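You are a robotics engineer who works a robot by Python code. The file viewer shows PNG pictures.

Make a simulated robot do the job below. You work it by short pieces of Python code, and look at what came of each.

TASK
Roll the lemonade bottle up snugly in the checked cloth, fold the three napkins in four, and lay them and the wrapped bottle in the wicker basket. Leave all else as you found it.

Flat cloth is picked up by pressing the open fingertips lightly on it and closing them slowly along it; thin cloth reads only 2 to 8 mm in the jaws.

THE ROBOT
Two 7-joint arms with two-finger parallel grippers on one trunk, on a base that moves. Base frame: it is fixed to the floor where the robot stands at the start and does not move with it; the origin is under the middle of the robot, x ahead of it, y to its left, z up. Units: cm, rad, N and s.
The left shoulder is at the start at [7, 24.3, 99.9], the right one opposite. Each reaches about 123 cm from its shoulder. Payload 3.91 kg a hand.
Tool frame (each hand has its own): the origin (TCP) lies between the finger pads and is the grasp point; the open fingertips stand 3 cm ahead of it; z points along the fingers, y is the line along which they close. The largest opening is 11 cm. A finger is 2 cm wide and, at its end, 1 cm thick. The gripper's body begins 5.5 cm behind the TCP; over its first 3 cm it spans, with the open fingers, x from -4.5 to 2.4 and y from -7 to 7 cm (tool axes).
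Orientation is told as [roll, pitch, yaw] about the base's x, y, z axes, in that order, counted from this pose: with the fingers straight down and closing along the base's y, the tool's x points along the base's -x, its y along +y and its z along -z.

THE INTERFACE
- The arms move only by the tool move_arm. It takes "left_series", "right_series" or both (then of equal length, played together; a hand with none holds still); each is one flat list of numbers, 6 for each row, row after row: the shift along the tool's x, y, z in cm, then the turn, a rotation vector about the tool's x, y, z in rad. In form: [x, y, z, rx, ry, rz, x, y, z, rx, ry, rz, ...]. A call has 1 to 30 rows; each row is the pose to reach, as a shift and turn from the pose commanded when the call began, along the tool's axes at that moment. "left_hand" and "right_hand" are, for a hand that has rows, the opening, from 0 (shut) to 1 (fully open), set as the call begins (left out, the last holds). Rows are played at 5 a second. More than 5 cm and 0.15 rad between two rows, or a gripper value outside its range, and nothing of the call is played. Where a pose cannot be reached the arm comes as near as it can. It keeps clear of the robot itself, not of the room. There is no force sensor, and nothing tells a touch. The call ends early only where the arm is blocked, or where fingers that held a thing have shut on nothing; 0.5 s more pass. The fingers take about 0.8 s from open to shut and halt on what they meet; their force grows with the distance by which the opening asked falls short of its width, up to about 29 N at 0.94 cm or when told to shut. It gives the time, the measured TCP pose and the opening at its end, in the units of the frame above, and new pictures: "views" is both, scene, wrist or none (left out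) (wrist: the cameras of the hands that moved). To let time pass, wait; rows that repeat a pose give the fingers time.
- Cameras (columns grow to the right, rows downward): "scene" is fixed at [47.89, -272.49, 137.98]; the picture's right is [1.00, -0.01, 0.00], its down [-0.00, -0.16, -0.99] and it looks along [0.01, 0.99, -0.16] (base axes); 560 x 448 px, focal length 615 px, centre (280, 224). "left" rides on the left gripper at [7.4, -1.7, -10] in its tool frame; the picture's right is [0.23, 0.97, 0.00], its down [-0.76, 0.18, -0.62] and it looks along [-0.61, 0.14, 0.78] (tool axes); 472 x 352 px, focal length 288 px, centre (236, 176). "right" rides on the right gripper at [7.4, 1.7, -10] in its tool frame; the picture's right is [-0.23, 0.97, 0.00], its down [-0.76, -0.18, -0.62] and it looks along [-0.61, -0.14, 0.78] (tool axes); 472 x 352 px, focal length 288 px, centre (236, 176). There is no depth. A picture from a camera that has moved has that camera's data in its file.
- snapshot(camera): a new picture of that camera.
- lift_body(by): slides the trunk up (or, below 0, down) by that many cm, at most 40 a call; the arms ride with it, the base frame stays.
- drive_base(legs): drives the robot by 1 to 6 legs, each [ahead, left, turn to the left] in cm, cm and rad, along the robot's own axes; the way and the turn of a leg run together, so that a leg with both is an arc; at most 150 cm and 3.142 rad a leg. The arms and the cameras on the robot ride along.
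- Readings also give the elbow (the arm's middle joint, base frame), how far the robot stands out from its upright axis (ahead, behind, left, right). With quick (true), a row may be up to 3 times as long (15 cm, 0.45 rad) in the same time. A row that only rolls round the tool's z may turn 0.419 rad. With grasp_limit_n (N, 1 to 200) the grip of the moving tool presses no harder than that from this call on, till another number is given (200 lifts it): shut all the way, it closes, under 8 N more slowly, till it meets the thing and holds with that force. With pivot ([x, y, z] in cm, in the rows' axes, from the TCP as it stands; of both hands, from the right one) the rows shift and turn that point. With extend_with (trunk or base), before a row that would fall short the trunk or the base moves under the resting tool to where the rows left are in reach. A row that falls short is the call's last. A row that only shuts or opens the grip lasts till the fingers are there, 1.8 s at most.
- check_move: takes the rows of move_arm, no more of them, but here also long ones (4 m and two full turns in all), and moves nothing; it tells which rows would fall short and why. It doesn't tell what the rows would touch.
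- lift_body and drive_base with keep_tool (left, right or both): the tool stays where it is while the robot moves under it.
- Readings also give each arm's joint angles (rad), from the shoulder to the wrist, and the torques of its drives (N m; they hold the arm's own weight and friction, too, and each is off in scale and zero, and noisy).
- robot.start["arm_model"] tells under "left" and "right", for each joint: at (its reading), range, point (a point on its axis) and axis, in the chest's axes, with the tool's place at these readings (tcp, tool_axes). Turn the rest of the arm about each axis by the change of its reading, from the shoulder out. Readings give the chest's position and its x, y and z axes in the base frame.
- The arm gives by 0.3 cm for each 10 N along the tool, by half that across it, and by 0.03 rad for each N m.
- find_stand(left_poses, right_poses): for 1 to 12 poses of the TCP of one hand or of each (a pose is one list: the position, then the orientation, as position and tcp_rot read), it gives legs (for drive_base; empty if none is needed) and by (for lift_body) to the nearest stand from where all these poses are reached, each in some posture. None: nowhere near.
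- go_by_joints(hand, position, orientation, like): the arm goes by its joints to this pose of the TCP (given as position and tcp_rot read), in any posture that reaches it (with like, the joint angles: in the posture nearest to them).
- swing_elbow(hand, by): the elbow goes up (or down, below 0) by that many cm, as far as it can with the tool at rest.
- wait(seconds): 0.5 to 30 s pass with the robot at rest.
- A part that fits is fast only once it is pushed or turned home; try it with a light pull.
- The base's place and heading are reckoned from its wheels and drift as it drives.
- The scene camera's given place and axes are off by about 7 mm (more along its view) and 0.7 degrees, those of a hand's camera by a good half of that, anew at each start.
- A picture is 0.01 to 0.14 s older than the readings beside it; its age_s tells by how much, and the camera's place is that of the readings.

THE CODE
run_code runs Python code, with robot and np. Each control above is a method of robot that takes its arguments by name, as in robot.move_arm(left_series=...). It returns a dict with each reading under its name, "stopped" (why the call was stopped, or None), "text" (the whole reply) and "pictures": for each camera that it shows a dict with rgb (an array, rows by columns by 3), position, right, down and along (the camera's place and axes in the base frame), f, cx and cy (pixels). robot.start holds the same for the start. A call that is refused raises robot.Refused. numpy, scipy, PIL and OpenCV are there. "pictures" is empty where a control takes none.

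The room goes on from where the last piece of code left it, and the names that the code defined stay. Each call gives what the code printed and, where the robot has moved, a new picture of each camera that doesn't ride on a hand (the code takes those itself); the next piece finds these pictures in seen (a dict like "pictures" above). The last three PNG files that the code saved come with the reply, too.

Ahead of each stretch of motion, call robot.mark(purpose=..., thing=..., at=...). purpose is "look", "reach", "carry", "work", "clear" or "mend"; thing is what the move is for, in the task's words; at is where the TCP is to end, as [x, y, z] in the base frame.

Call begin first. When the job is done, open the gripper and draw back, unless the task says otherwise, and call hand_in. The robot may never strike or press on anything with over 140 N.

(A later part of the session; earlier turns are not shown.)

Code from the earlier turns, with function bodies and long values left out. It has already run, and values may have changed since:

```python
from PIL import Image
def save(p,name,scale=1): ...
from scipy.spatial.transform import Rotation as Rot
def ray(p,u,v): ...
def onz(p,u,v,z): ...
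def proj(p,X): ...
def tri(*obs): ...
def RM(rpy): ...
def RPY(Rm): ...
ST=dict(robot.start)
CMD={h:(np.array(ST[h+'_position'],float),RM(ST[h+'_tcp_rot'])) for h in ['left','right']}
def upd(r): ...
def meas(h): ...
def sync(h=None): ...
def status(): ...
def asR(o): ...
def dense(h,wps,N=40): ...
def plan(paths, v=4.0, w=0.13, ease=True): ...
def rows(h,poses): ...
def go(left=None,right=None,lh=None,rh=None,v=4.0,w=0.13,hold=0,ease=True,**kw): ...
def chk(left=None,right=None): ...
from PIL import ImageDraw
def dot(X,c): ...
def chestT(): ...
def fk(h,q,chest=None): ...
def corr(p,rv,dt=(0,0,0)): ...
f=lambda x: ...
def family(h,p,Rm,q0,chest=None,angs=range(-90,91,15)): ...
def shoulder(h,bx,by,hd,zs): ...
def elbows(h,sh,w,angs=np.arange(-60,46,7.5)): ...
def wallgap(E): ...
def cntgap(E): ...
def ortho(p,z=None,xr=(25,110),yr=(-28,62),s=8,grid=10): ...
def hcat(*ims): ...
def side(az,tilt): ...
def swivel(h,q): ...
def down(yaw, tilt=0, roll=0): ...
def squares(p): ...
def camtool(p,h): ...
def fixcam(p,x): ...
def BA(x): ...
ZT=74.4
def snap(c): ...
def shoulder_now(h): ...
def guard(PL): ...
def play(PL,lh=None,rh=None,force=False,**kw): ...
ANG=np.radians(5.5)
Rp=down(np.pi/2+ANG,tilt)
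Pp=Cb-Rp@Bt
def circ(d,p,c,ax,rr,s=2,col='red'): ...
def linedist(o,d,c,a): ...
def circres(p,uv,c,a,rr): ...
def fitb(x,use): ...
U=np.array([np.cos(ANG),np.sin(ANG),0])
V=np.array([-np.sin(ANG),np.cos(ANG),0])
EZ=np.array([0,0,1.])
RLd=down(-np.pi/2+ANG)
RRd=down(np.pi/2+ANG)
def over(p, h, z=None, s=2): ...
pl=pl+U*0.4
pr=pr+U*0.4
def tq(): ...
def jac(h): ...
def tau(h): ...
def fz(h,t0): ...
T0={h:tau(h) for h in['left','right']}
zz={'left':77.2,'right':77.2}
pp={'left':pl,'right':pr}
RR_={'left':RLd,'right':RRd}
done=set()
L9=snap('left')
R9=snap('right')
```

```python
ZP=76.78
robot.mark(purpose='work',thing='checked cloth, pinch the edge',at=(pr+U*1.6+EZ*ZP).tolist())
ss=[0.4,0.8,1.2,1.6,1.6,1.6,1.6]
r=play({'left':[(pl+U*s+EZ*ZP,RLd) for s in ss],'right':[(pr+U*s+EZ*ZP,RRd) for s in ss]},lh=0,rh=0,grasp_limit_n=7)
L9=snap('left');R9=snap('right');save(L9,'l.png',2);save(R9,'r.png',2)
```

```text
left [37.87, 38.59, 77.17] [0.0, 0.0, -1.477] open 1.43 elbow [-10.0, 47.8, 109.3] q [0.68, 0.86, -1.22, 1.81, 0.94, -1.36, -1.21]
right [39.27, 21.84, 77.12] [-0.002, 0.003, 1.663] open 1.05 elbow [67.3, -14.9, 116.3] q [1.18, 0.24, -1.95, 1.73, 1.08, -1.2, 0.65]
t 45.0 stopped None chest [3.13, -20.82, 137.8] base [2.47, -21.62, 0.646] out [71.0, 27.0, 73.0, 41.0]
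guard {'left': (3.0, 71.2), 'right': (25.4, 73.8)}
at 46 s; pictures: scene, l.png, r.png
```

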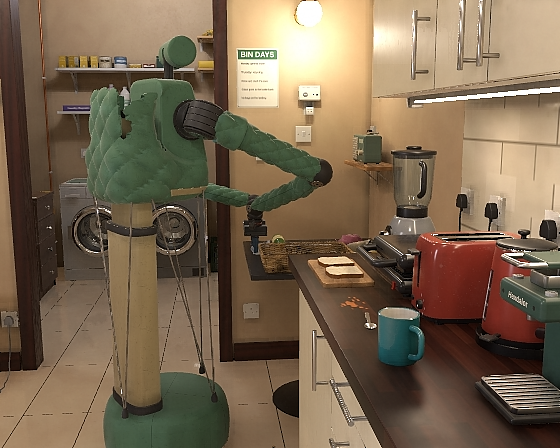

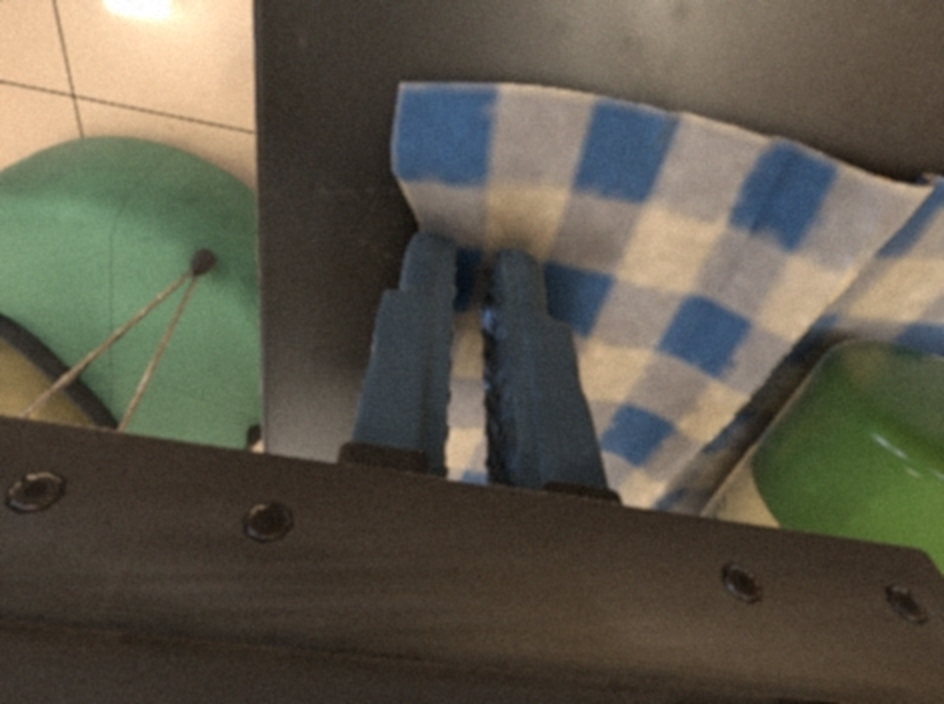

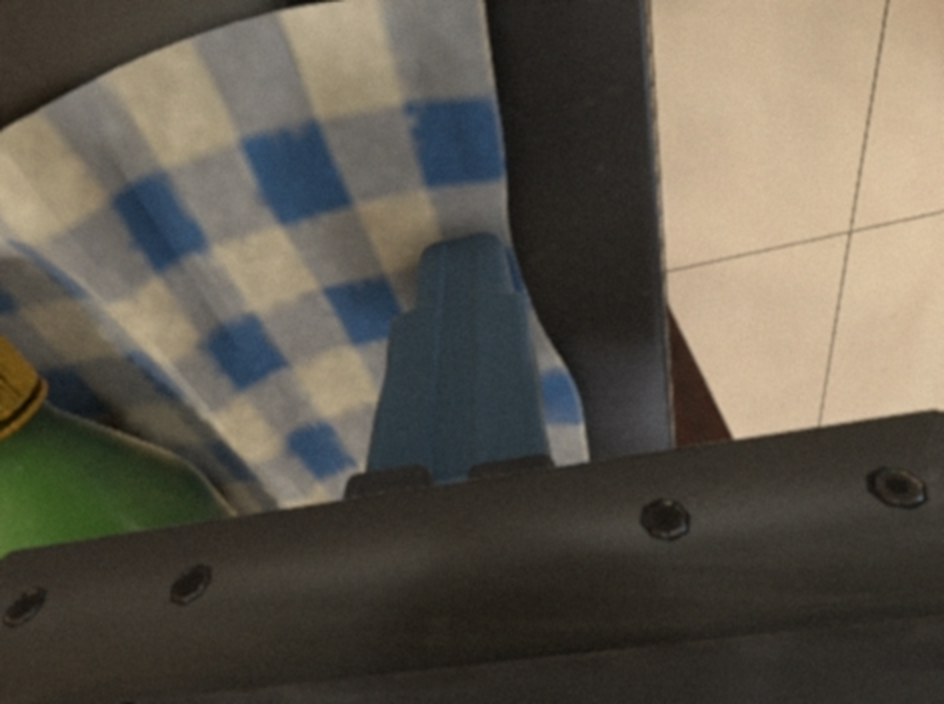

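```python
r=robot.snapshot(camera='left');print({k:r[k] for k in r if 'opening' in k or 'position' in k or 'time' in k})
L9=snap('left');R9=snap('right')
hcat(ortho(L9,xr=(30,52),yr=(28,48),s=32,grid=5),ortho(R9,xr=(30,52),yr=(11,31),s=32,grid=5)).save('a.png')
S9=snap('scene');Image.fromarray(S9['rgb']).crop((235,215,305,270)).resize((980,770),Image.LANCZOS).save('s.png')
```

```text
{}
at 46 s; pictures: a.png, s.png
```

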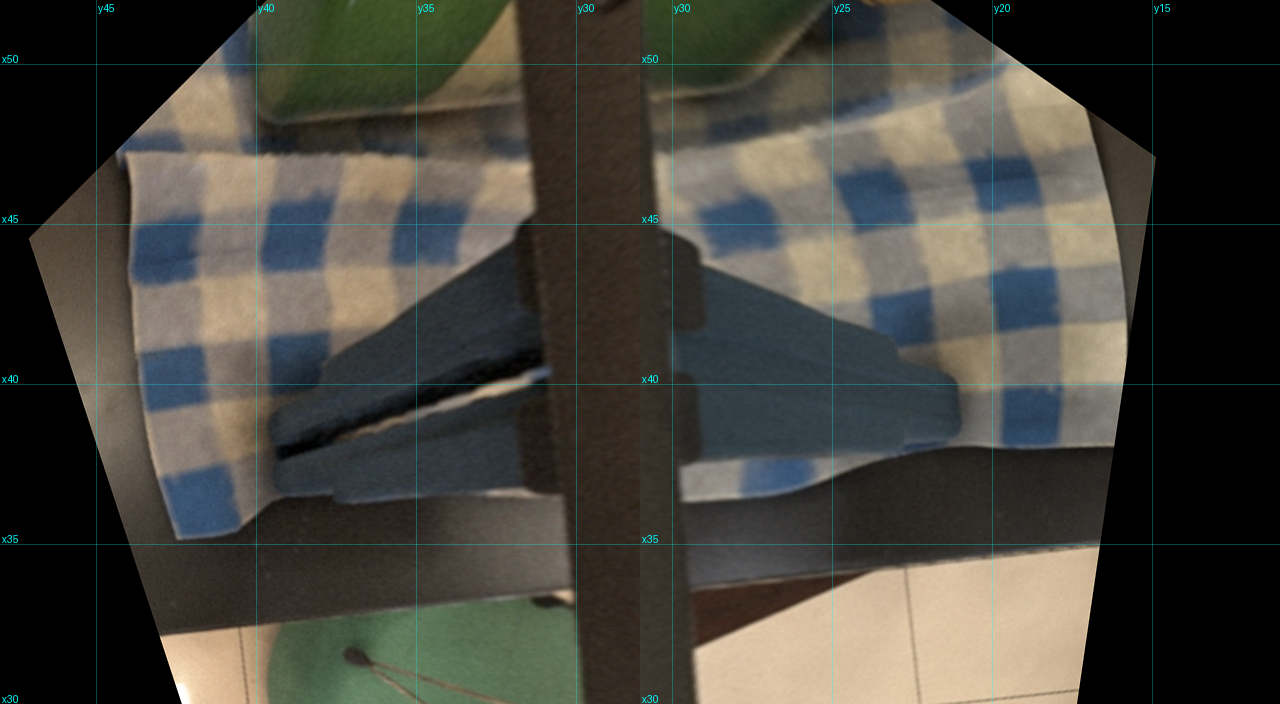

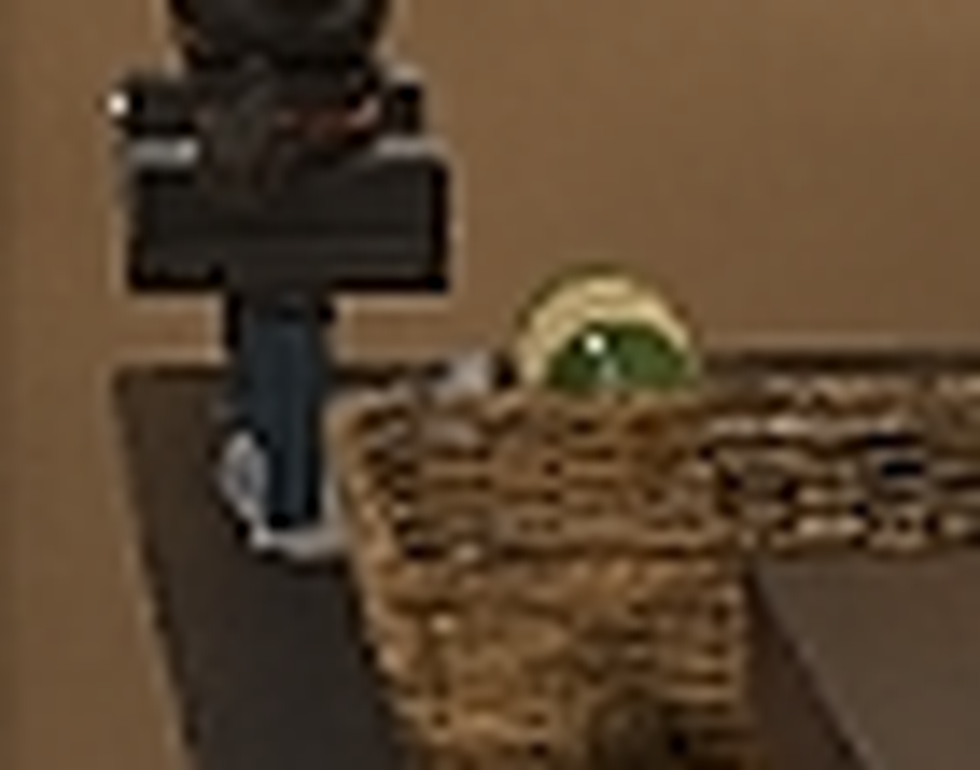

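```python
robot.mark(purpose='mend',thing='checked cloth, wider pinch on the edge',at=[41.8,22,77])
pl=np.array([40.2,38.8,0]);pr=np.array([41.8,22.1,0])
cl,cr=CMD['left'][0].copy(),CMD['right'][0].copy()
r=play({'left':[(cl+EZ*1.2,RLd),(cl+EZ*2.4,RLd)],'right':[(cr+EZ*1.2,RRd),(cr+EZ*2.4,RRd)]})
r=go(left=[(pl+EZ*79.8,RLd)],right=[(pr+EZ*79.8,RRd)],lh=0.58,rh=0.58,v=1.0,ease=False)
L9=snap('left');R9=snap('right');over(L9,'left').save('l.png');over(R9,'right').save('r.png')
```

```text
!! left err 0.16 stopped in row 2 (left hand): the held thing left the tool; the commanded pose is now the measured one
!! right err 0.21 stopped in row 2 (left hand): the held thing left the tool; the commanded pose is now the measured one
time_s: 46.3
left_position: [37.85, 38.55, 79.22]
left_tcp_rot: [-0.004, 0.005, -1.478]
left_opening: 0.0
left_joint angles: [0.698, 0.876, -1.215, 1.845, 0.951, -1.389, -1.196]
left_joint torques: [33.91, 10.56, 13.62, 13.01, 0.56, -0.31, 0.08]
left_elbow: [-10.2, 48.3, 110.1]
right_position: [39.3, 21.75, 79.33]
right_tcp_rot: [0.0, 0.005, 1.661]
right_opening: 0.0
right_joint angles: [1.211, 0.244, -1.948, 1.77, 1.101, -1.218, 0.663]
right_joint torques: [40.23, -2.56, 16.96, 5.15, -0.05, -0.06, 0.17]
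right_elbow: [68.0, -14.9, 117.8]
left joints allow a turn about the tool's z of: [1.92, -5.236]
right joints allow a turn about the tool's z of: [3.316, -3.84]
trunk travel left (down, up): [-82.4, 11.6]
robot x, y, heading: [2.47, -21.62, 0.646]
stands out: [71.0, 27.0, 73.0, 42.0]
chest position: [3.18, -20.69, 137.79]
chest axes: [[0.7988, 0.6016, -0.0085], [-0.6016, 0.7988, -0.0028], [0.0051, 0.0074, 1.0]]
stopped in row 2 (left hand): the held thing left the tool; the commanded pose is now the measured one
left [37.85, 38.55, 79.22] [-0.004, 0.005, -1.478] open 0.0 elbow [-10.2, 48.3, 110.1] q [0.7, 0.88, -1.22, 1.84, 0.95, -1.39, -1.2]
right [39.3, 21.75, 79.33] [0.0, 0.005, 1.661] open 0.0 elbow [68.0, -14.9, 117.8] q [1.21, 0.24, -1.95, 1.77, 1.1, -1.22, 0.66]
t 46.3 stopped stopped in row 2 (left hand): the held thing left the tool; the commanded pose is now the measured one chest [3.18, -20.69, 137.79] base [2.47, -21.62, 0.646] out [71.0, 27.0, 73.0, 42.0]
guard {'left': (2.9, 70.5), 'right': (25.8, 73.1)}
left [40.25, 38.81, 79.8] [-0.005, 0.0, -1.478] open 6.34 elbow [-8.2, 48.2, 109.7] q [0.72, 0.84, -1.21, 1.81, 0.97, -1.41, -1.21]
right [41.96, 22.01, 79.74] [0.002, 0.004, 1.661] open 6.43 elbow [68.8, -16.0, 118.5] q [1.22, 0.27, -1.94, 1.75, 1.12, -1.21, 0.62]
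t 48.3 stopped None chest [3.27, -20.67, 137.8] base [2.47, -21.62, 0.646] out [73.0, 27.0, 72.0, 43.0]
guard {'left': (2.8, 70.9), 'right': (25.8, 72.9)}
at 48 s; pictures: scene, l.png, r.png
```

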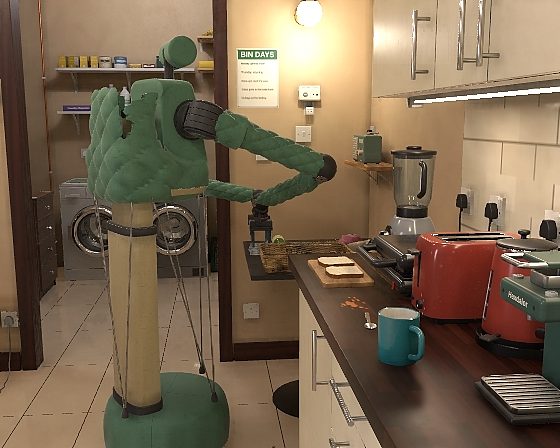

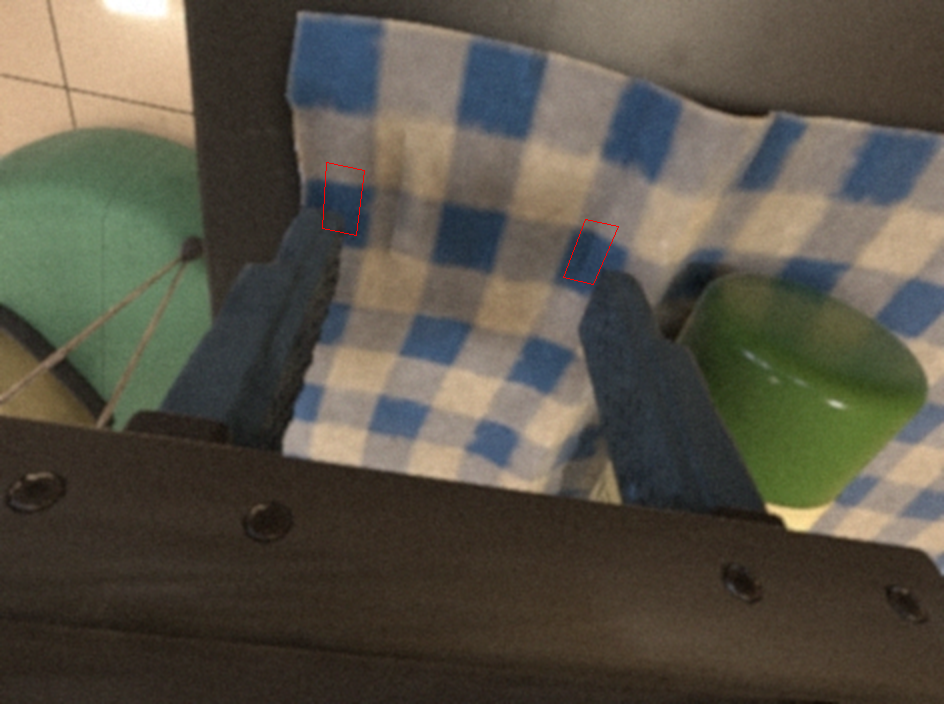

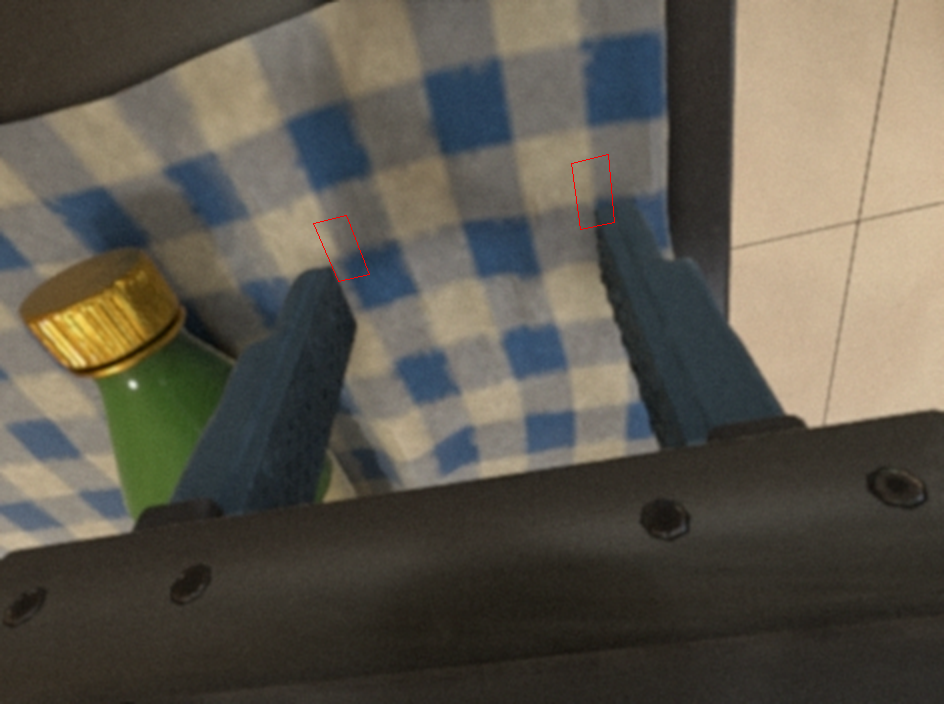

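```python
pl=np.array([39.35,38.7,0]);pr=np.array([40.05,21.9,0]);ZP=76.65
zs=[78.6,77.6,77.0,ZP]
r=play({'left':[(pl+EZ*z,RLd) for z in zs],'right':[(pr+EZ*z,RRd) for z in zs]},lh=0.5,rh=0.5)
La=snap('left');Ra=snap('right')
ss=np.linspace(0.05,0.7,8)
r=play({'left':[(pl+U*s+EZ*ZP,RLd) for s in ss],'right':[(pr+U*s+EZ*ZP,RRd) for s in ss]},lh=0.27,rh=0.27,grasp_limit_n=7.9)
L9=snap('left');R9=snap('right')
def pair(a,b,name,s=1.5):
    f=lambda p:Image.fromarray(p['rgb']).crop((0,0,472,270)).resize((int(472*s),int(270*s)),Image.LANCZOS)
    hcat(f(a),f(b)).save(name)
pair(La,Ra,'a.png');pair(L9,R9,'b.png')
```

```text
left [39.49, 38.64, 77.16] [-0.002, -0.002, -1.478] open 5.52 elbow [-8.6, 47.6, 108.9] q [0.69, 0.83, -1.22, 1.78, 0.95, -1.37, -1.22]
right [40.16, 21.87, 77.1] [0.003, -0.004, 1.669] open 5.48 elbow [67.6, -15.2, 116.8] q [1.19, 0.24, -1.96, 1.72, 1.09, -1.18, 0.63]
t 49.4 stopped None chest [3.11, -20.89, 137.94] base [2.47, -21.62, 0.646] out [72.0, 27.0, 72.0, 42.0]
guard {'left': (2.8, 72.1), 'right': (26.2, 74.0)}
left [40.08, 38.79, 77.16] [-0.004, 0.0, -1.477] open 2.92 elbow [-8.0, 47.5, 108.7] q [0.7, 0.82, -1.22, 1.76, 0.94, -1.37, -1.22]
right [40.68, 21.97, 77.1] [0.005, -0.004, 1.67] open 2.9 elbow [67.7, -15.4, 116.8] q [1.19, 0.25, -1.95, 1.72, 1.09, -1.18, 0.61]
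t 53.3 stopped None chest [3.02, -20.9, 137.88] base [2.47, -21.62, 0.646] out [73.0, 27.0, 71.0, 42.0]
guard {'left': (3.2, 72.9), 'right': (25.7, 74.5)}
at 53 s; pictures: scene, a.png, b.png
```

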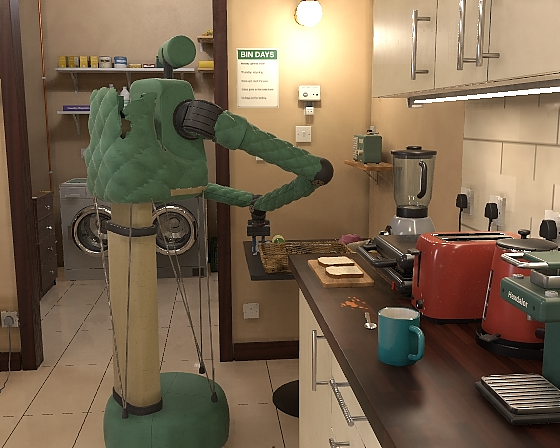

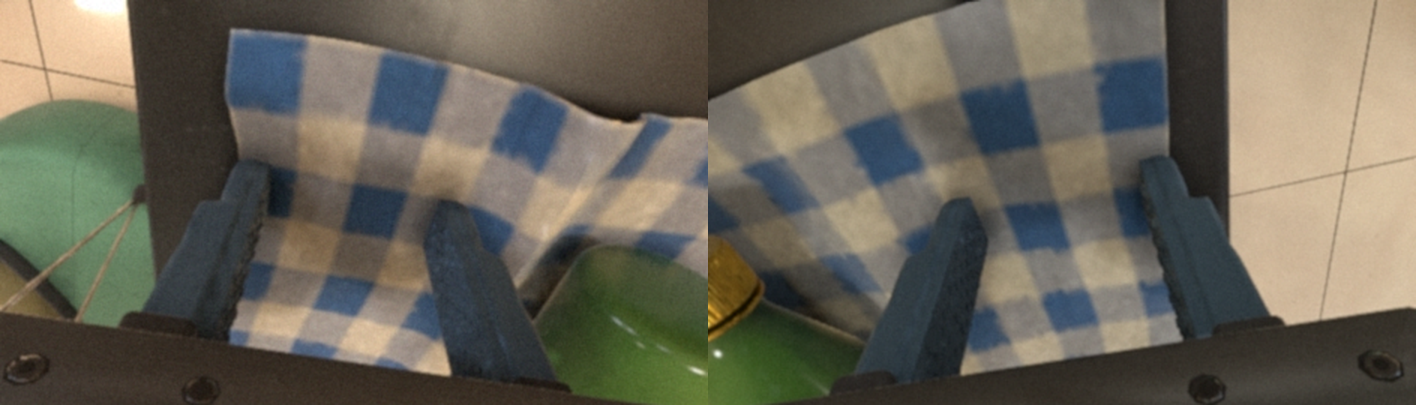

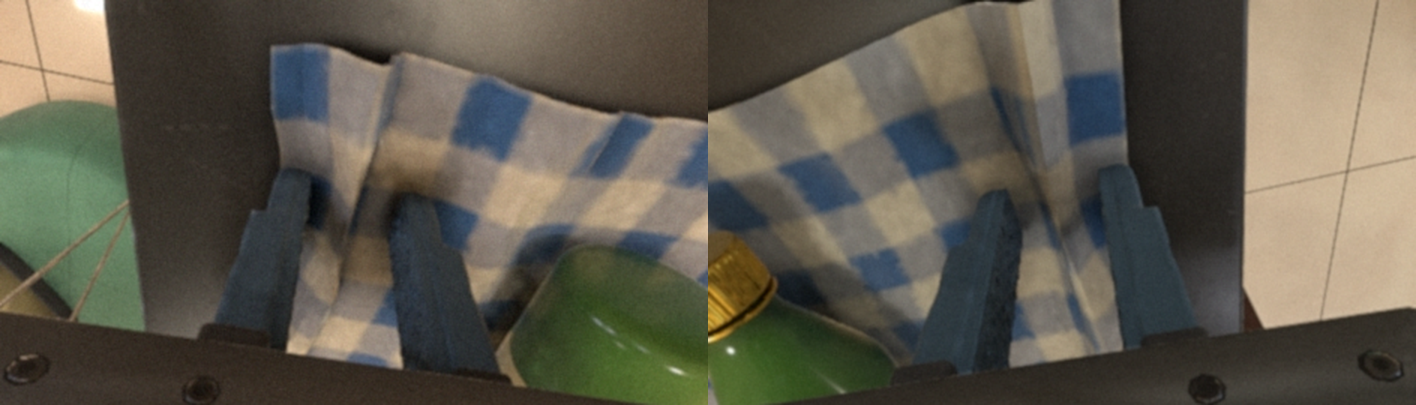

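```python
ss=[1.0,1.3,1.6,1.8,1.8,1.8]
r=play({'left':[(pl+U*s+EZ*(ZP+0.15),RLd) for s in ss],'right':[(pr+U*s+EZ*(ZP+0.15),RRd) for s in ss]},lh=0,rh=0,grasp_limit_n=20)
L9=snap('left');R9=snap('right');pair(L9,R9,'b.png')
```

```text
left [41.3, 38.88, 77.17] [0.0, -0.004, -1.478] open 0.23 elbow [-7.0, 47.3, 108.4] q [0.71, 0.81, -1.22, 1.75, 0.95, -1.37, -1.23]
right [41.86, 22.03, 77.1] [0.003, -0.005, 1.667] open 0.25 elbow [68.0, -15.9, 117.0] q [1.19, 0.26, -1.95, 1.71, 1.1, -1.18, 0.6]
t 54.6 stopped None chest [3.16, -20.81, 137.88] base [2.47, -21.62, 0.646] out [74.0, 27.0, 71.0, 43.0]
guard {'left': (3.4, 73.6), 'right': (25.4, 74.8)}
at 55 s; pictures: scene, b.png
```

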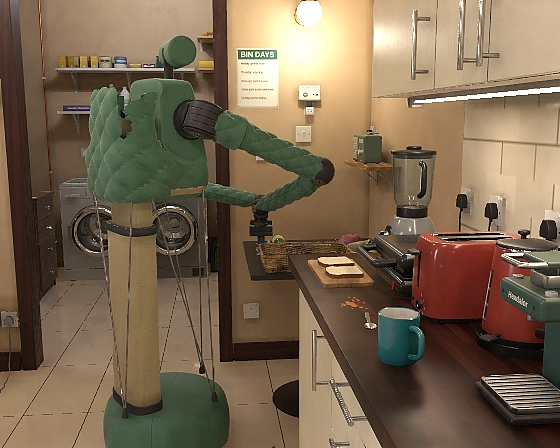

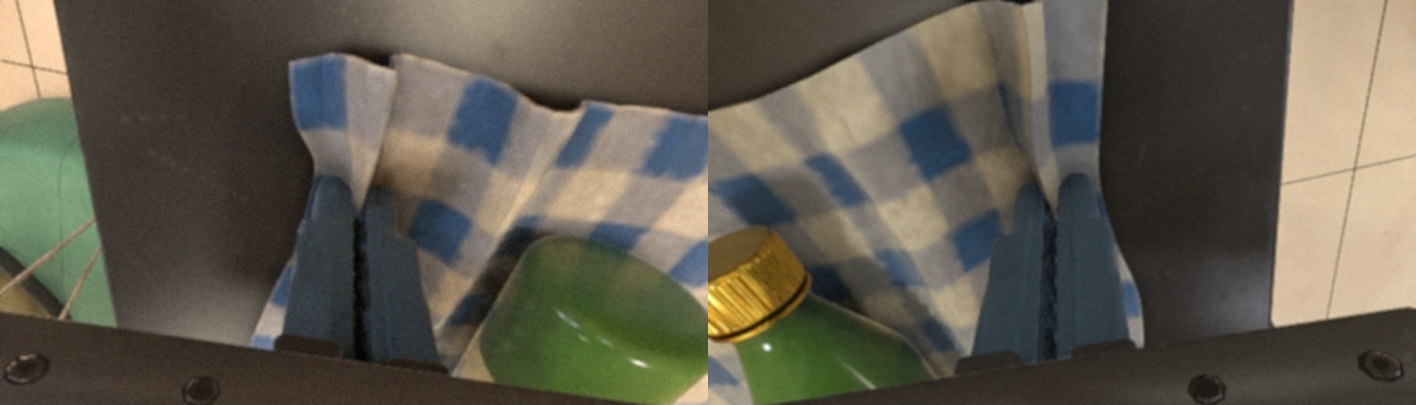

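```python
def pitchV(R_,th,ax=None): return Rot.from_rotvec((V if ax is None else ax)*th).as_matrix()@R_
def tipose(tip,R_): return (np.array(tip,float)-3*R_[:,2],R_)
Cb=np.array([50.62,29.8,77.15])
def on_axis(p): return Cb+V*((p-Cb)@V)
cL,cR=on_axis(CMD['left'][0]),on_axis(CMD['right'][0]);print(cL,cR,(CMD['left'][0]-cL)@U,(CMD['right'][0]-cR)@U)
arc=[(-8.5,-0.8,0),(-7.0,2.4,6),(-5,3.9,14),(-2.8,4.5,22),(0,4.4,31),(2.2,4.3,38),(4.0,3.9,40)]
lwp=[tipose(cL+U*x+EZ*z,pitchV(RLd,np.radians(t))) for x,z,t in arc]
rwp=[tipose(cR+U*(x-0.0)+EZ*z,pitchV(RRd,np.radians(t))) for x,z,t in arc]
print(guard(plan({'left':lwp,'right':rwp})));r=chk(lwp,rwp)
for r_ in family('left',*lwp[-1],np.array(ST['left_joint angles']),angs=[-15,0,15]): print(r_)
for r_ in family('right',*rwp[-1],np.array(ST['right_joint angles']),angs=[-15,0,15]): print(r_)
```

```text
[49.66736915 39.69344966 77.15      ] [51.2765952  22.98099817 77.15      ] -8.565087958168114 -9.478519261650856
{'left': (3.0, 93.0), 'right': (23.8, 86.8)}
every row is in reach
(-15, np.float64(0.3), [1.02, 0.37, -1.38, 1.08, 1.24, -2.01, -1.38], [19.0, 42.0, 111.0])
(0, np.float64(0.0), [1.16, 0.37, -1.65, 1.08, 1.47, -1.88, -1.35], [21.0, 44.0, 117.0])
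(15, np.float64(0.0), [1.29, 0.34, -1.92, 1.08, 1.69, -1.74, -1.36], [24.0, 44.0, 122.0])
(-15, np.float64(0.0), [0.99, 0.38, -1.43, 1.32, 1.77, -1.45, -0.19], [67.0, -24.0, 110.0])
(0, np.float64(0.0), [1.15, 0.38, -1.7, 1.32, 1.98, -1.29, -0.24], [70.0, -22.0, 117.0])
(15, np.float64(0.0), [1.31, 0.34, -1.97, 1.32, 2.22, -1.15, -0.33], [71.0, -18.0, 123.0])
at 55 s; pictures: scene
```

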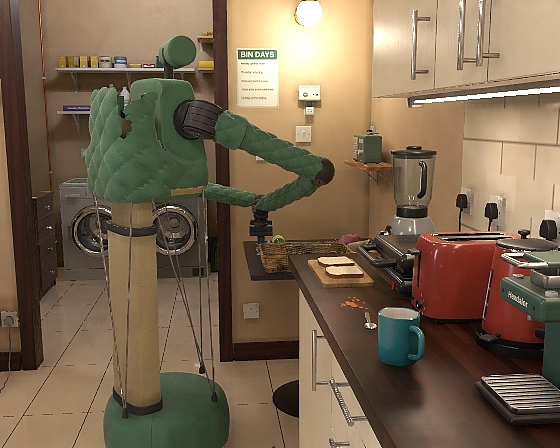

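```python
robot.mark(purpose='work',thing='checked cloth, flap over the bottle',at=rwp[-1][0].tolist())
r=go(left=lwp,right=rwp,v=1.4,w=0.08)
L9=snap('left');R9=snap('right');save(L9,'l.png',2);save(R9,'r.png',2)
def sview(name='s.png',box=(240,200,340,270),k=10):
    S9=snap('scene');Image.fromarray(S9['rgb']).crop(box).resize(((box[2]-box[0])*k,(box[3]-box[1])*k),Image.LANCZOS).save(name)
sview()
```

```text
left [55.68, 40.19, 83.36] [-0.696, 0.002, -1.475] open 0.25 elbow [21.0, 44.4, 118.5] q [1.19, 0.39, -1.69, 1.13, 1.51, -1.86, -1.32]
right [57.28, 23.46, 83.31] [0.693, 0.0, 1.669] open 0.25 elbow [70.2, -23.2, 115.8] q [1.13, 0.4, -1.65, 1.36, 1.92, -1.31, -0.2]
t 58.1 stopped None chest [3.71, -20.73, 137.83] base [2.47, -21.62, 0.646] out [97.0, 27.0, 51.0, 51.0]
guard {'left': (3.0, 93.0), 'right': (23.8, 86.8)}
at 58 s; pictures: scene, l.png, r.png, s.png
```

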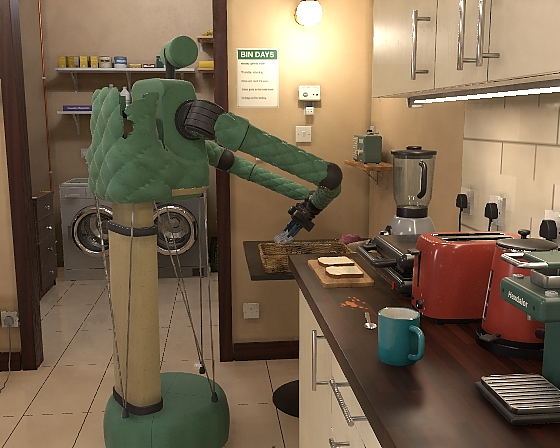

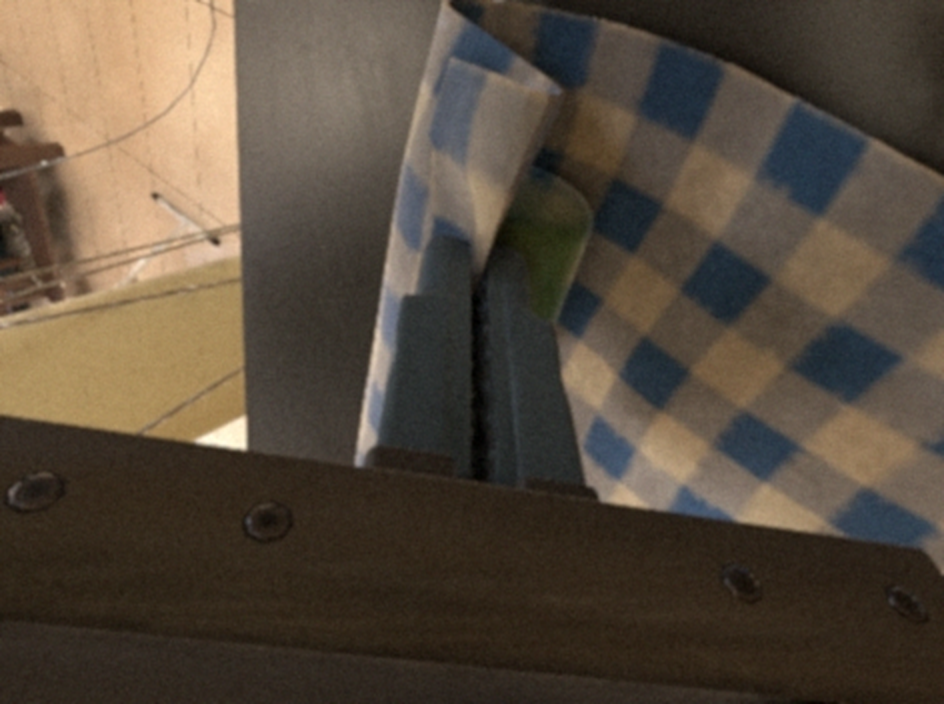

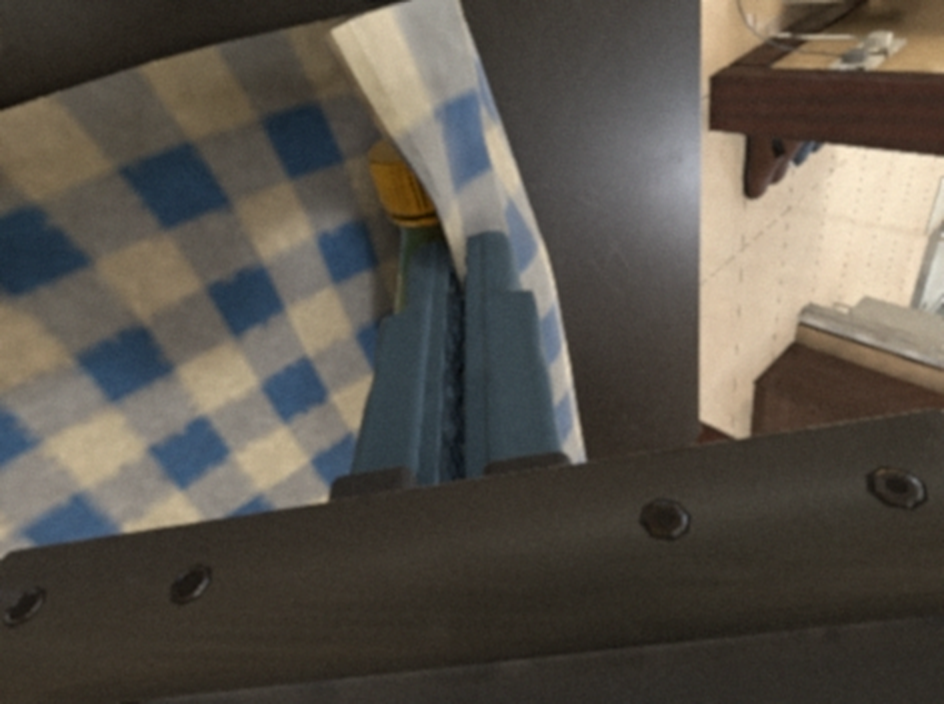

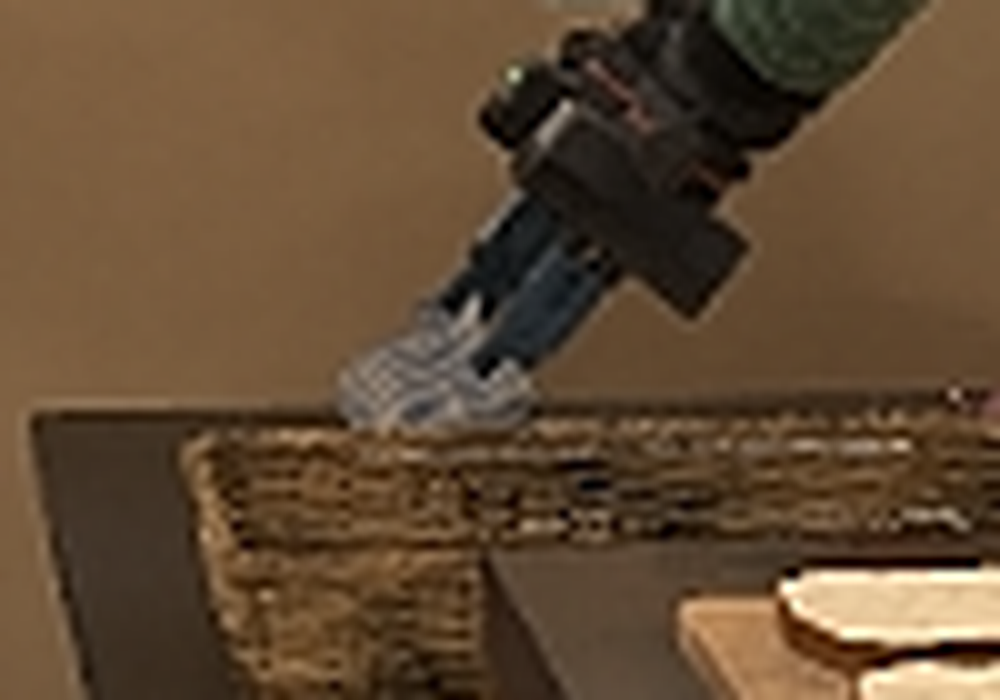

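```python
def bview(p,name,offs,cols=['red','yellow','cyan']):
    im=Image.fromarray(p['rgb']).resize((944,704),Image.LANCZOS);d=ImageDraw.Draw(im)
    for s,c in zip(offs,cols):
        for t,rr in[(10.5,3.02),(-8.9,1.55),(-7.2,1.55)]: circ(d,p,Cb+U*s+V*t,V,rr,col=c)
    return im
hcat(bview(L9,'',[0,1.2,2.4]).crop((300,0,800,450)),bview(R9,'',[0,1.2,2.4]).crop((200,0,700,450))).resize((1500,675)).save('a.png')
```

```text
at 58 s; pictures: a.png
```

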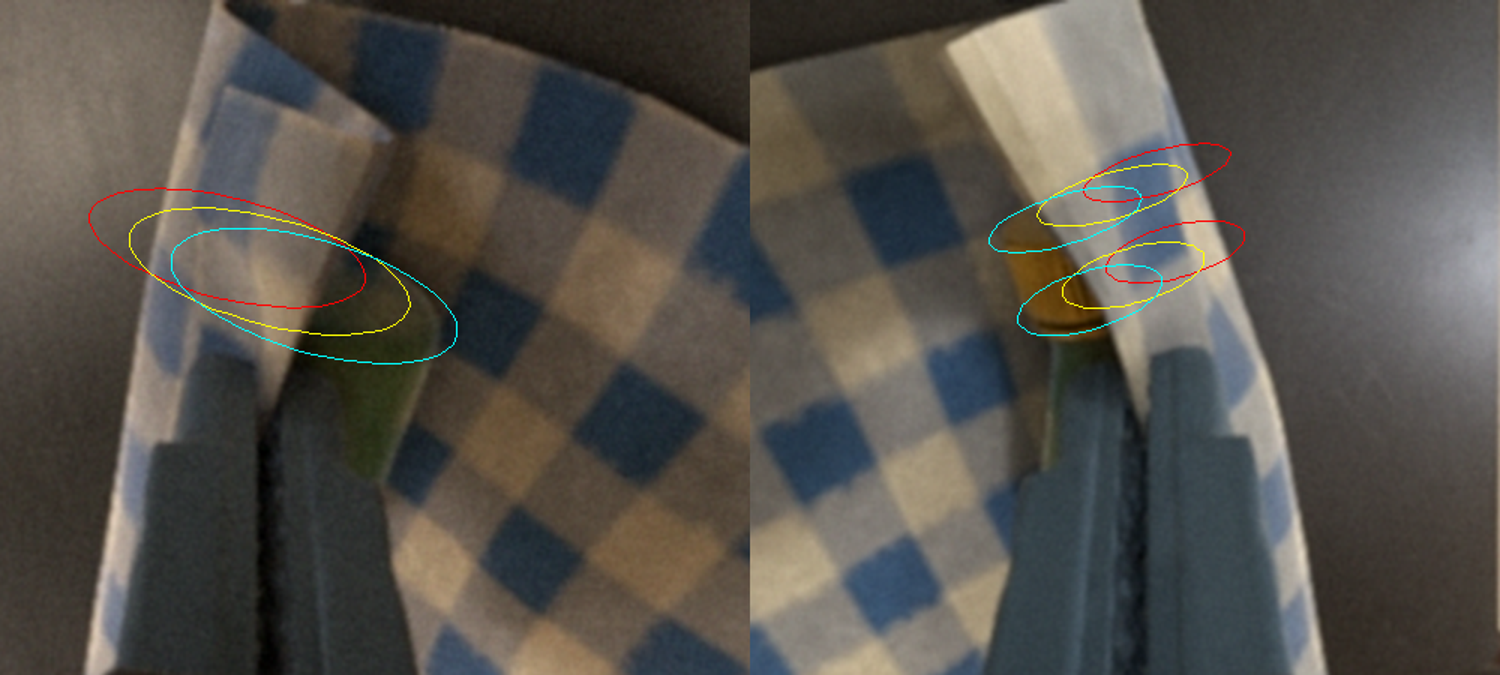

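```python
th=np.radians(40)
r=go(left=[tipose(cL+U*5.0+EZ*3.1,pitchV(RLd,th))],right=[tipose(cR+U*5.0+EZ*3.1,pitchV(RRd,th))],v=0.7,ease=False,verbose=False)
robot.mark(purpose='clear',thing='checked cloth',at=[61,24,88])
a=[(5.0,3.1),(5.2,3.1),(6.4,3.8),(7.8,5.2),(8.6,7),(8.6,8.6)];tt=[40,40,40,38,33,27]
r=play({'left':[tipose(cL+U*x+EZ*z,pitchV(RLd,np.radians(t))) for (x,z),t in zip(a,tt)],'right':[tipose(cR+U*x+EZ*z,pitchV(RRd,np.radians(t))) for (x,z),t in zip(a,tt)]},lh=0.22,rh=0.22)
L9=snap('left');R9=snap('right');save(L9,'l.png',2);save(R9,'r.png',2)
```

```text
left [59.59, 40.59, 88.5] [-0.466, 0.002, -1.475] open 2.46 elbow [19.6, 46.3, 121.0] q [1.23, 0.44, -1.62, 1.24, 1.46, -1.74, -1.29]
right [61.21, 23.89, 88.45] [0.475, -0.007, 1.667] open 2.46 elbow [72.5, -23.91, 121.0] q [1.24, 0.44, -1.68, 1.46, 1.78, -1.29, -0.09]
t 62.0 stopped None chest [3.68, -20.72, 137.83] base [2.47, -21.62, 0.646] out [97.0, 27.0, 53.0, 52.0]
guard {'left': (10.2, 94.6), 'right': (23.0, 87.9)}
at 62 s; pictures: scene, l.png, r.png
```

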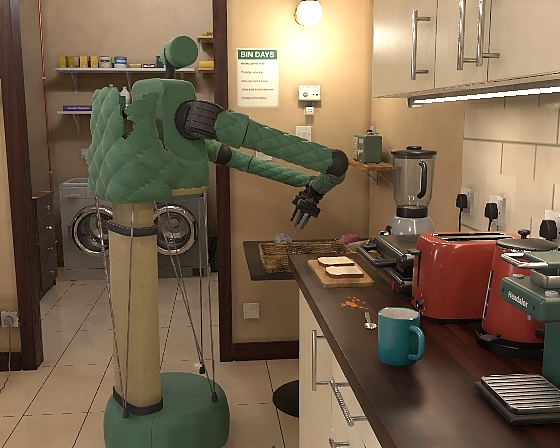

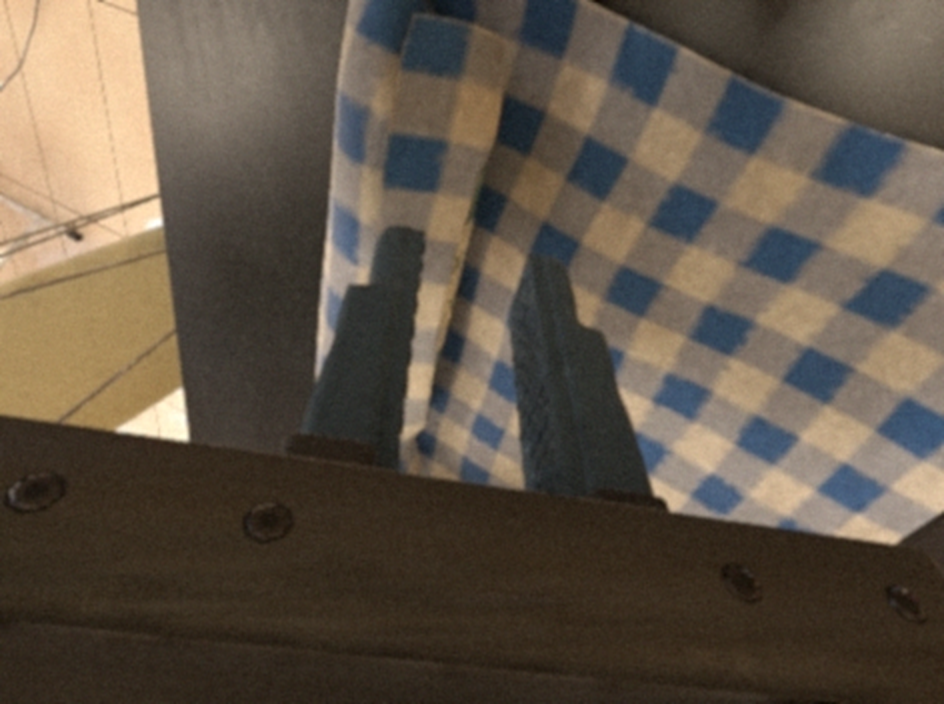

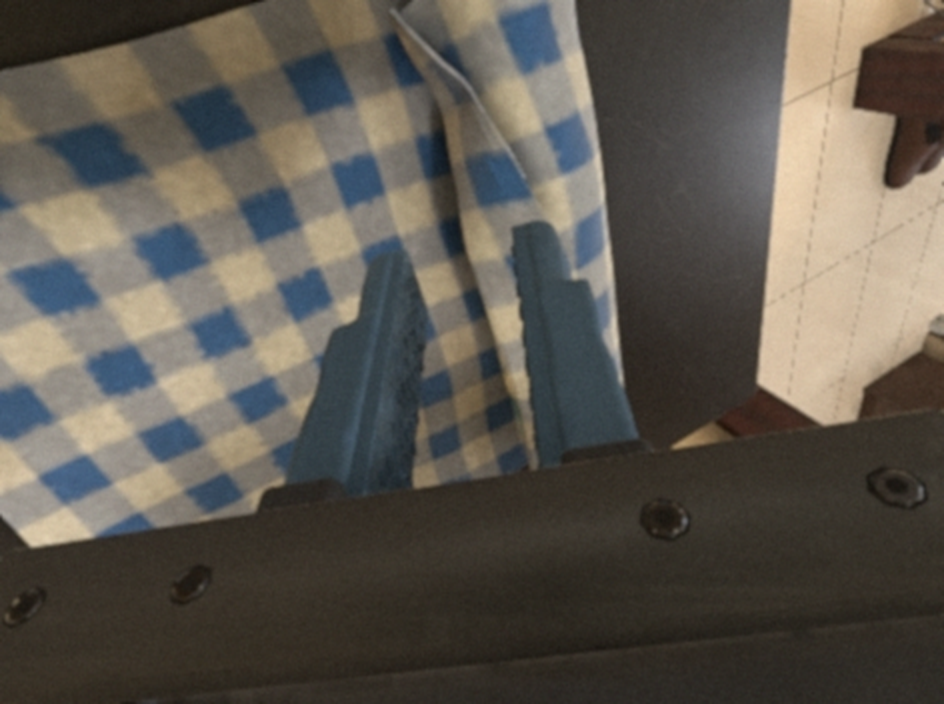

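```python
Cg=Cb+V*3.3+U*2.5   # grip point on the axis
robot.mark(purpose='reach',thing='lemonade bottle in the cloth',at=Cg.tolist())
lwp=[([58,47,91],RLd)];rwp=[(Cg+EZ*10.5-U*1.5,pitchV(RRd,-0.15))]
print(guard(plan({'left':lwp,'right':rwp})))
r=go(left=lwp,right=rwp,lh=0.5,rh=1.0,v=3)
L9=snap('left');R9=snap('right');save(L9,'l.png',2);save(R9,'r.png',2);sview(box=(255,215,315,257),k=16)
```

```text
{'left': (3.8, 89.1), 'right': (25.1, 82.8)}
left [57.97, 46.98, 91.05] [0.0, 0.003, -1.477] open 5.54 elbow [8.7, 51.6, 122.6] q [1.22, 0.67, -1.54, 1.48, 1.3, -1.35, -1.28]
right [51.37, 33.14, 87.6] [-0.147, -0.002, 1.667] open 11.0 elbow [68.1, -10.0, 125.7] q [1.36, 0.18, -1.9, 1.56, 1.21, -1.27, 0.48]
t 64.4 stopped None chest [3.5, -20.52, 137.81] base [2.46, -21.62, 0.646] out [92.0, 27.0, 64.0, 38.0]
guard {'left': (3.8, 89.1), 'right': (25.1, 82.8)}
at 64 s; pictures: scene, l.png, r.png, s.png
```

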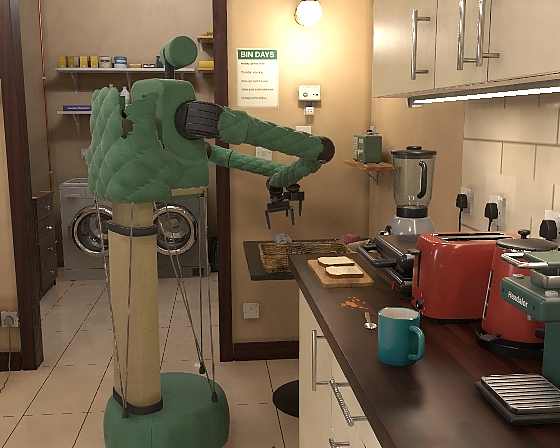

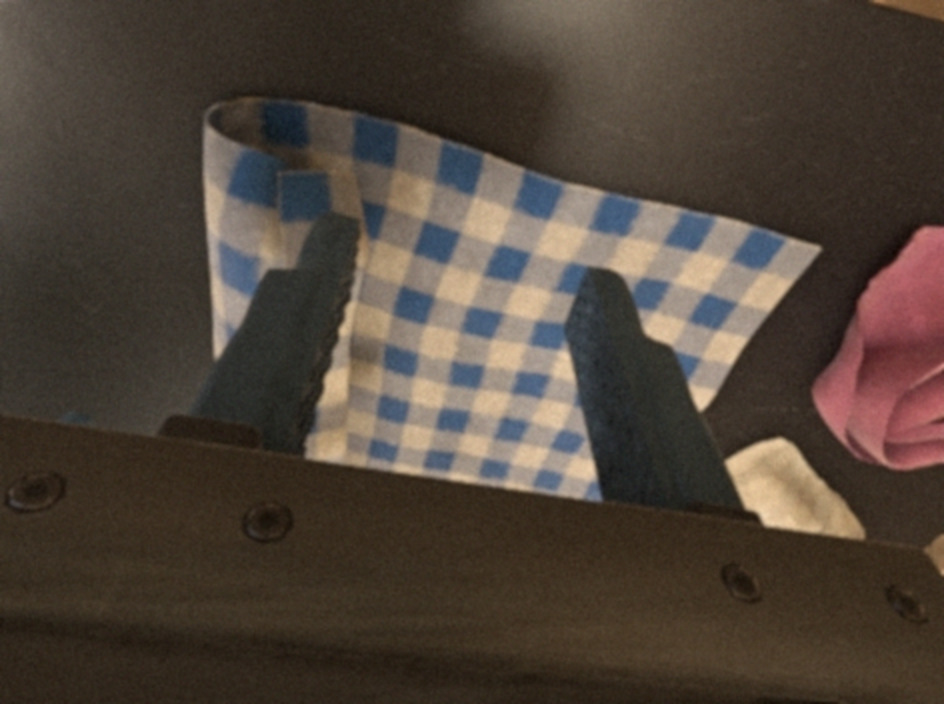

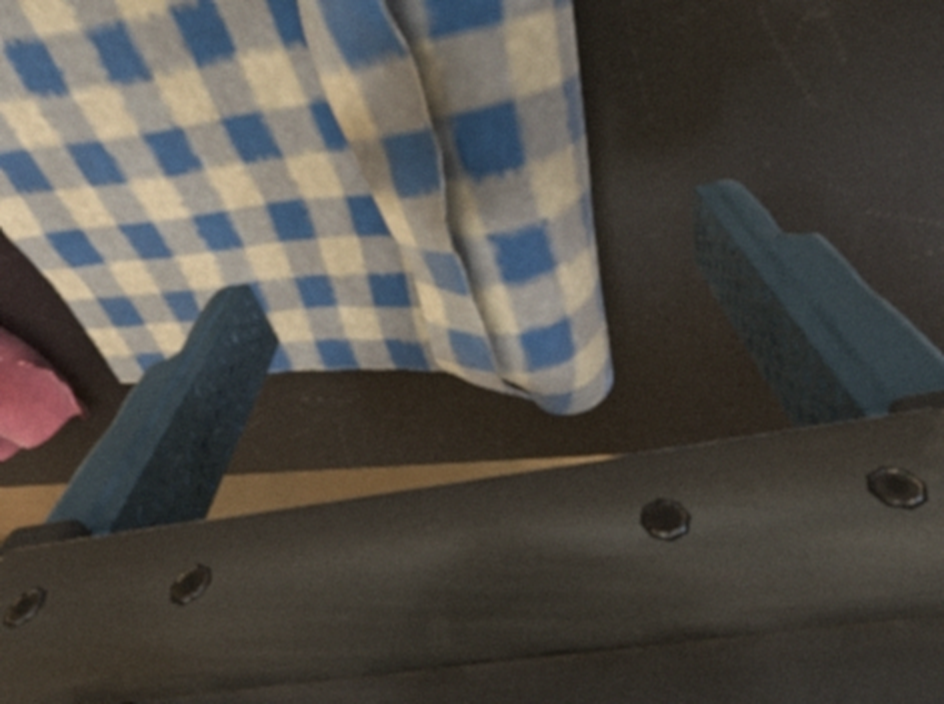

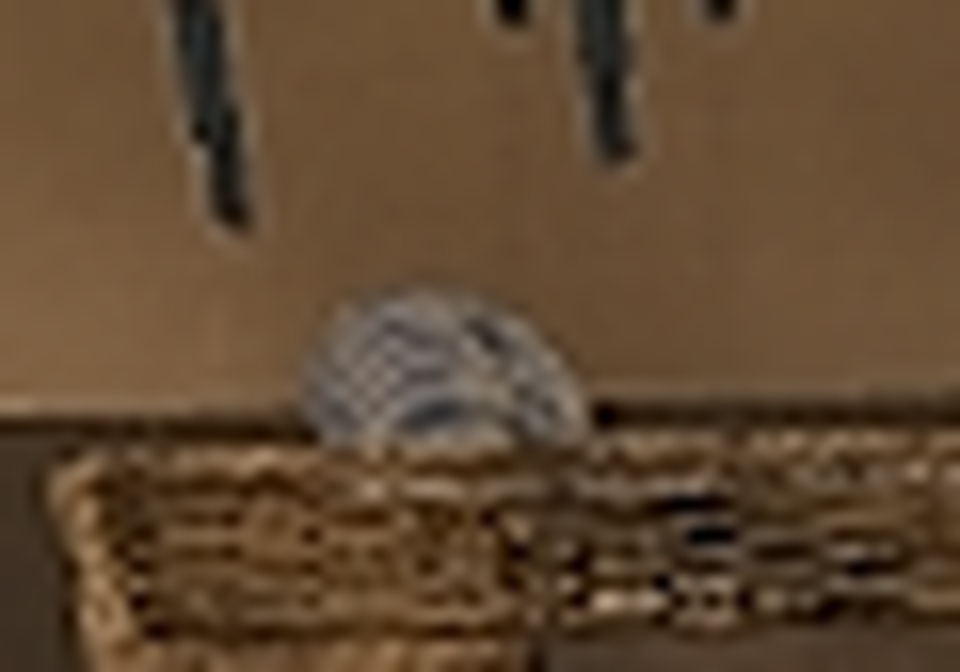

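```python
def rearfit(p,uvs,rr,zc=77.2,side=-1):
    out=[]
    for u,v in uvs:
        o,d=ray(p,u/2,v/2);o2=np.array([(o-Cb)@U,o[2]]);d2=np.array([d@U,d[2]]);k=np.linalg.norm(d2);d2/=k
        xz=o2[0]+d2[0]*(zc-o2[1])/d2[1];c=xz-side*rr/abs(d2[1])
        t=((np.array([c,zc])-o2)@d2)/k
        out.append((round(float(c),2),round(float((o+d*t-Cb)@V),1)))
    return out
print('rear R',rearfit(R9,[(575,2),(592,200),(607,350)],3.15))
print('rear L',rearfit(L9,[(207,220),(215,350)],3.15))
print('front R',rearfit(R9,[(305,20),(350,160),(400,260),(435,365)],0,zc=77.5))
print('front L',rearfit(L9,[(358,200),(352,350),(347,450)],0,zc=77.5))
print('hem R',rearfit(R9,[(405,40),(440,170),(455,245),(495,365)],0,zc=80.3))
print('hem L',rearfit(L9,[(279,175),(281,250)],0,zc=80.3))
print(onz(L9,410,123.5,74.2),onz(R9,60,191,74.2))
```

```text
rear R [(1.35, -0.7), (1.51, 5.7), (1.61, 12.9)]
rear L [(1.76, 10.8), (1.76, 3.7)]
front R [(6.45, -2.0), (6.69, 2.5), (6.16, 6.8), (6.29, 12.5)]
front L [(4.87, 12.8), (5.4, 4.5), (5.83, -3.1)]
hem R [(2.67, -1.3), (2.7, 2.4), (2.9, 5.0), (2.68, 10.5)]
hem L [(2.23, 14.4), (2.37, 11.3)]
[77.26475752 46.3492645  74.2       ] [77.27989737 46.70803113 74.2       ]
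at 64 s; pictures: none, as the robot has not moved
```

```python
def rollpose(c,deg,back=2.4,off=0.0,up=0.0):
    R_=pitchV(RRd,np.radians(deg));f=pitchV(np.eye(3),np.radians(deg))@U
    return (c-R_[:,2]*back+f*off+EZ*up,R_)
def cen(u,z=77.27): return np.array([*(Cb+V*3.3+U*u)[:2],z])
uc=1.6;c=cen(uc)
r=go(right=[rollpose(c,-27,6.5,0.7),rollpose(c,-30,2.4,0.7)],rh=0.82,v=2.2,w=0.13)
Ra=snap('right');La=snap('left')
robot.mark(purpose='work',thing='roll the lemonade bottle in the cloth',at=rollpose(c,31)[0].tolist())
r=play({'right':[rollpose(c,-30,2.4,o) for o in(0.3,0,0,0,0)]},rh=0,grasp_limit_n=15)
Rb=snap('right');Lb=snap('left')
pair(La,Ra,'a.png');pair(Lb,Rb,'b.png')
```

```text
left [57.95, 46.99, 91.05] [0.0, 0.003, -1.477] open 5.54 elbow [8.8, 51.6, 122.6] q [1.22, 0.67, -1.54, 1.48, 1.3, -1.35, -1.28]
right [51.28, 33.13, 79.65] [-0.525, -0.004, 1.667] open 9.01 elbow [63.8, -4.7, 123.4] q [1.34, 0.04, -2.1, 1.49, 0.88, -1.35, 0.74]
t 66.1 stopped None chest [3.44, -20.47, 137.79] base [2.47, -21.62, 0.646] out [92.0, 27.0, 64.0, 32.0]
guard {'right': (36.3, 82.4)}
left [57.95, 46.98, 91.06] [0.0, 0.003, -1.477] open 5.54 elbow [8.8, 51.6, 122.6] q [1.22, 0.66, -1.54, 1.48, 1.3, -1.35, -1.28]
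right [50.74, 33.09, 79.33] [-0.525, -0.004, 1.667] open 6.15 elbow [63.5, -4.5, 123.0] q [1.33, 0.04, -2.1, 1.48, 0.88, -1.35, 0.74]
t 67.7 stopped None chest [3.4, -20.49, 137.79] base [2.47, -21.62, 0.646] out [92.0, 27.0, 64.0, 32.0]
guard {'right': (39.7, 82.3)}
at 68 s; pictures: scene, a.png, b.png
```

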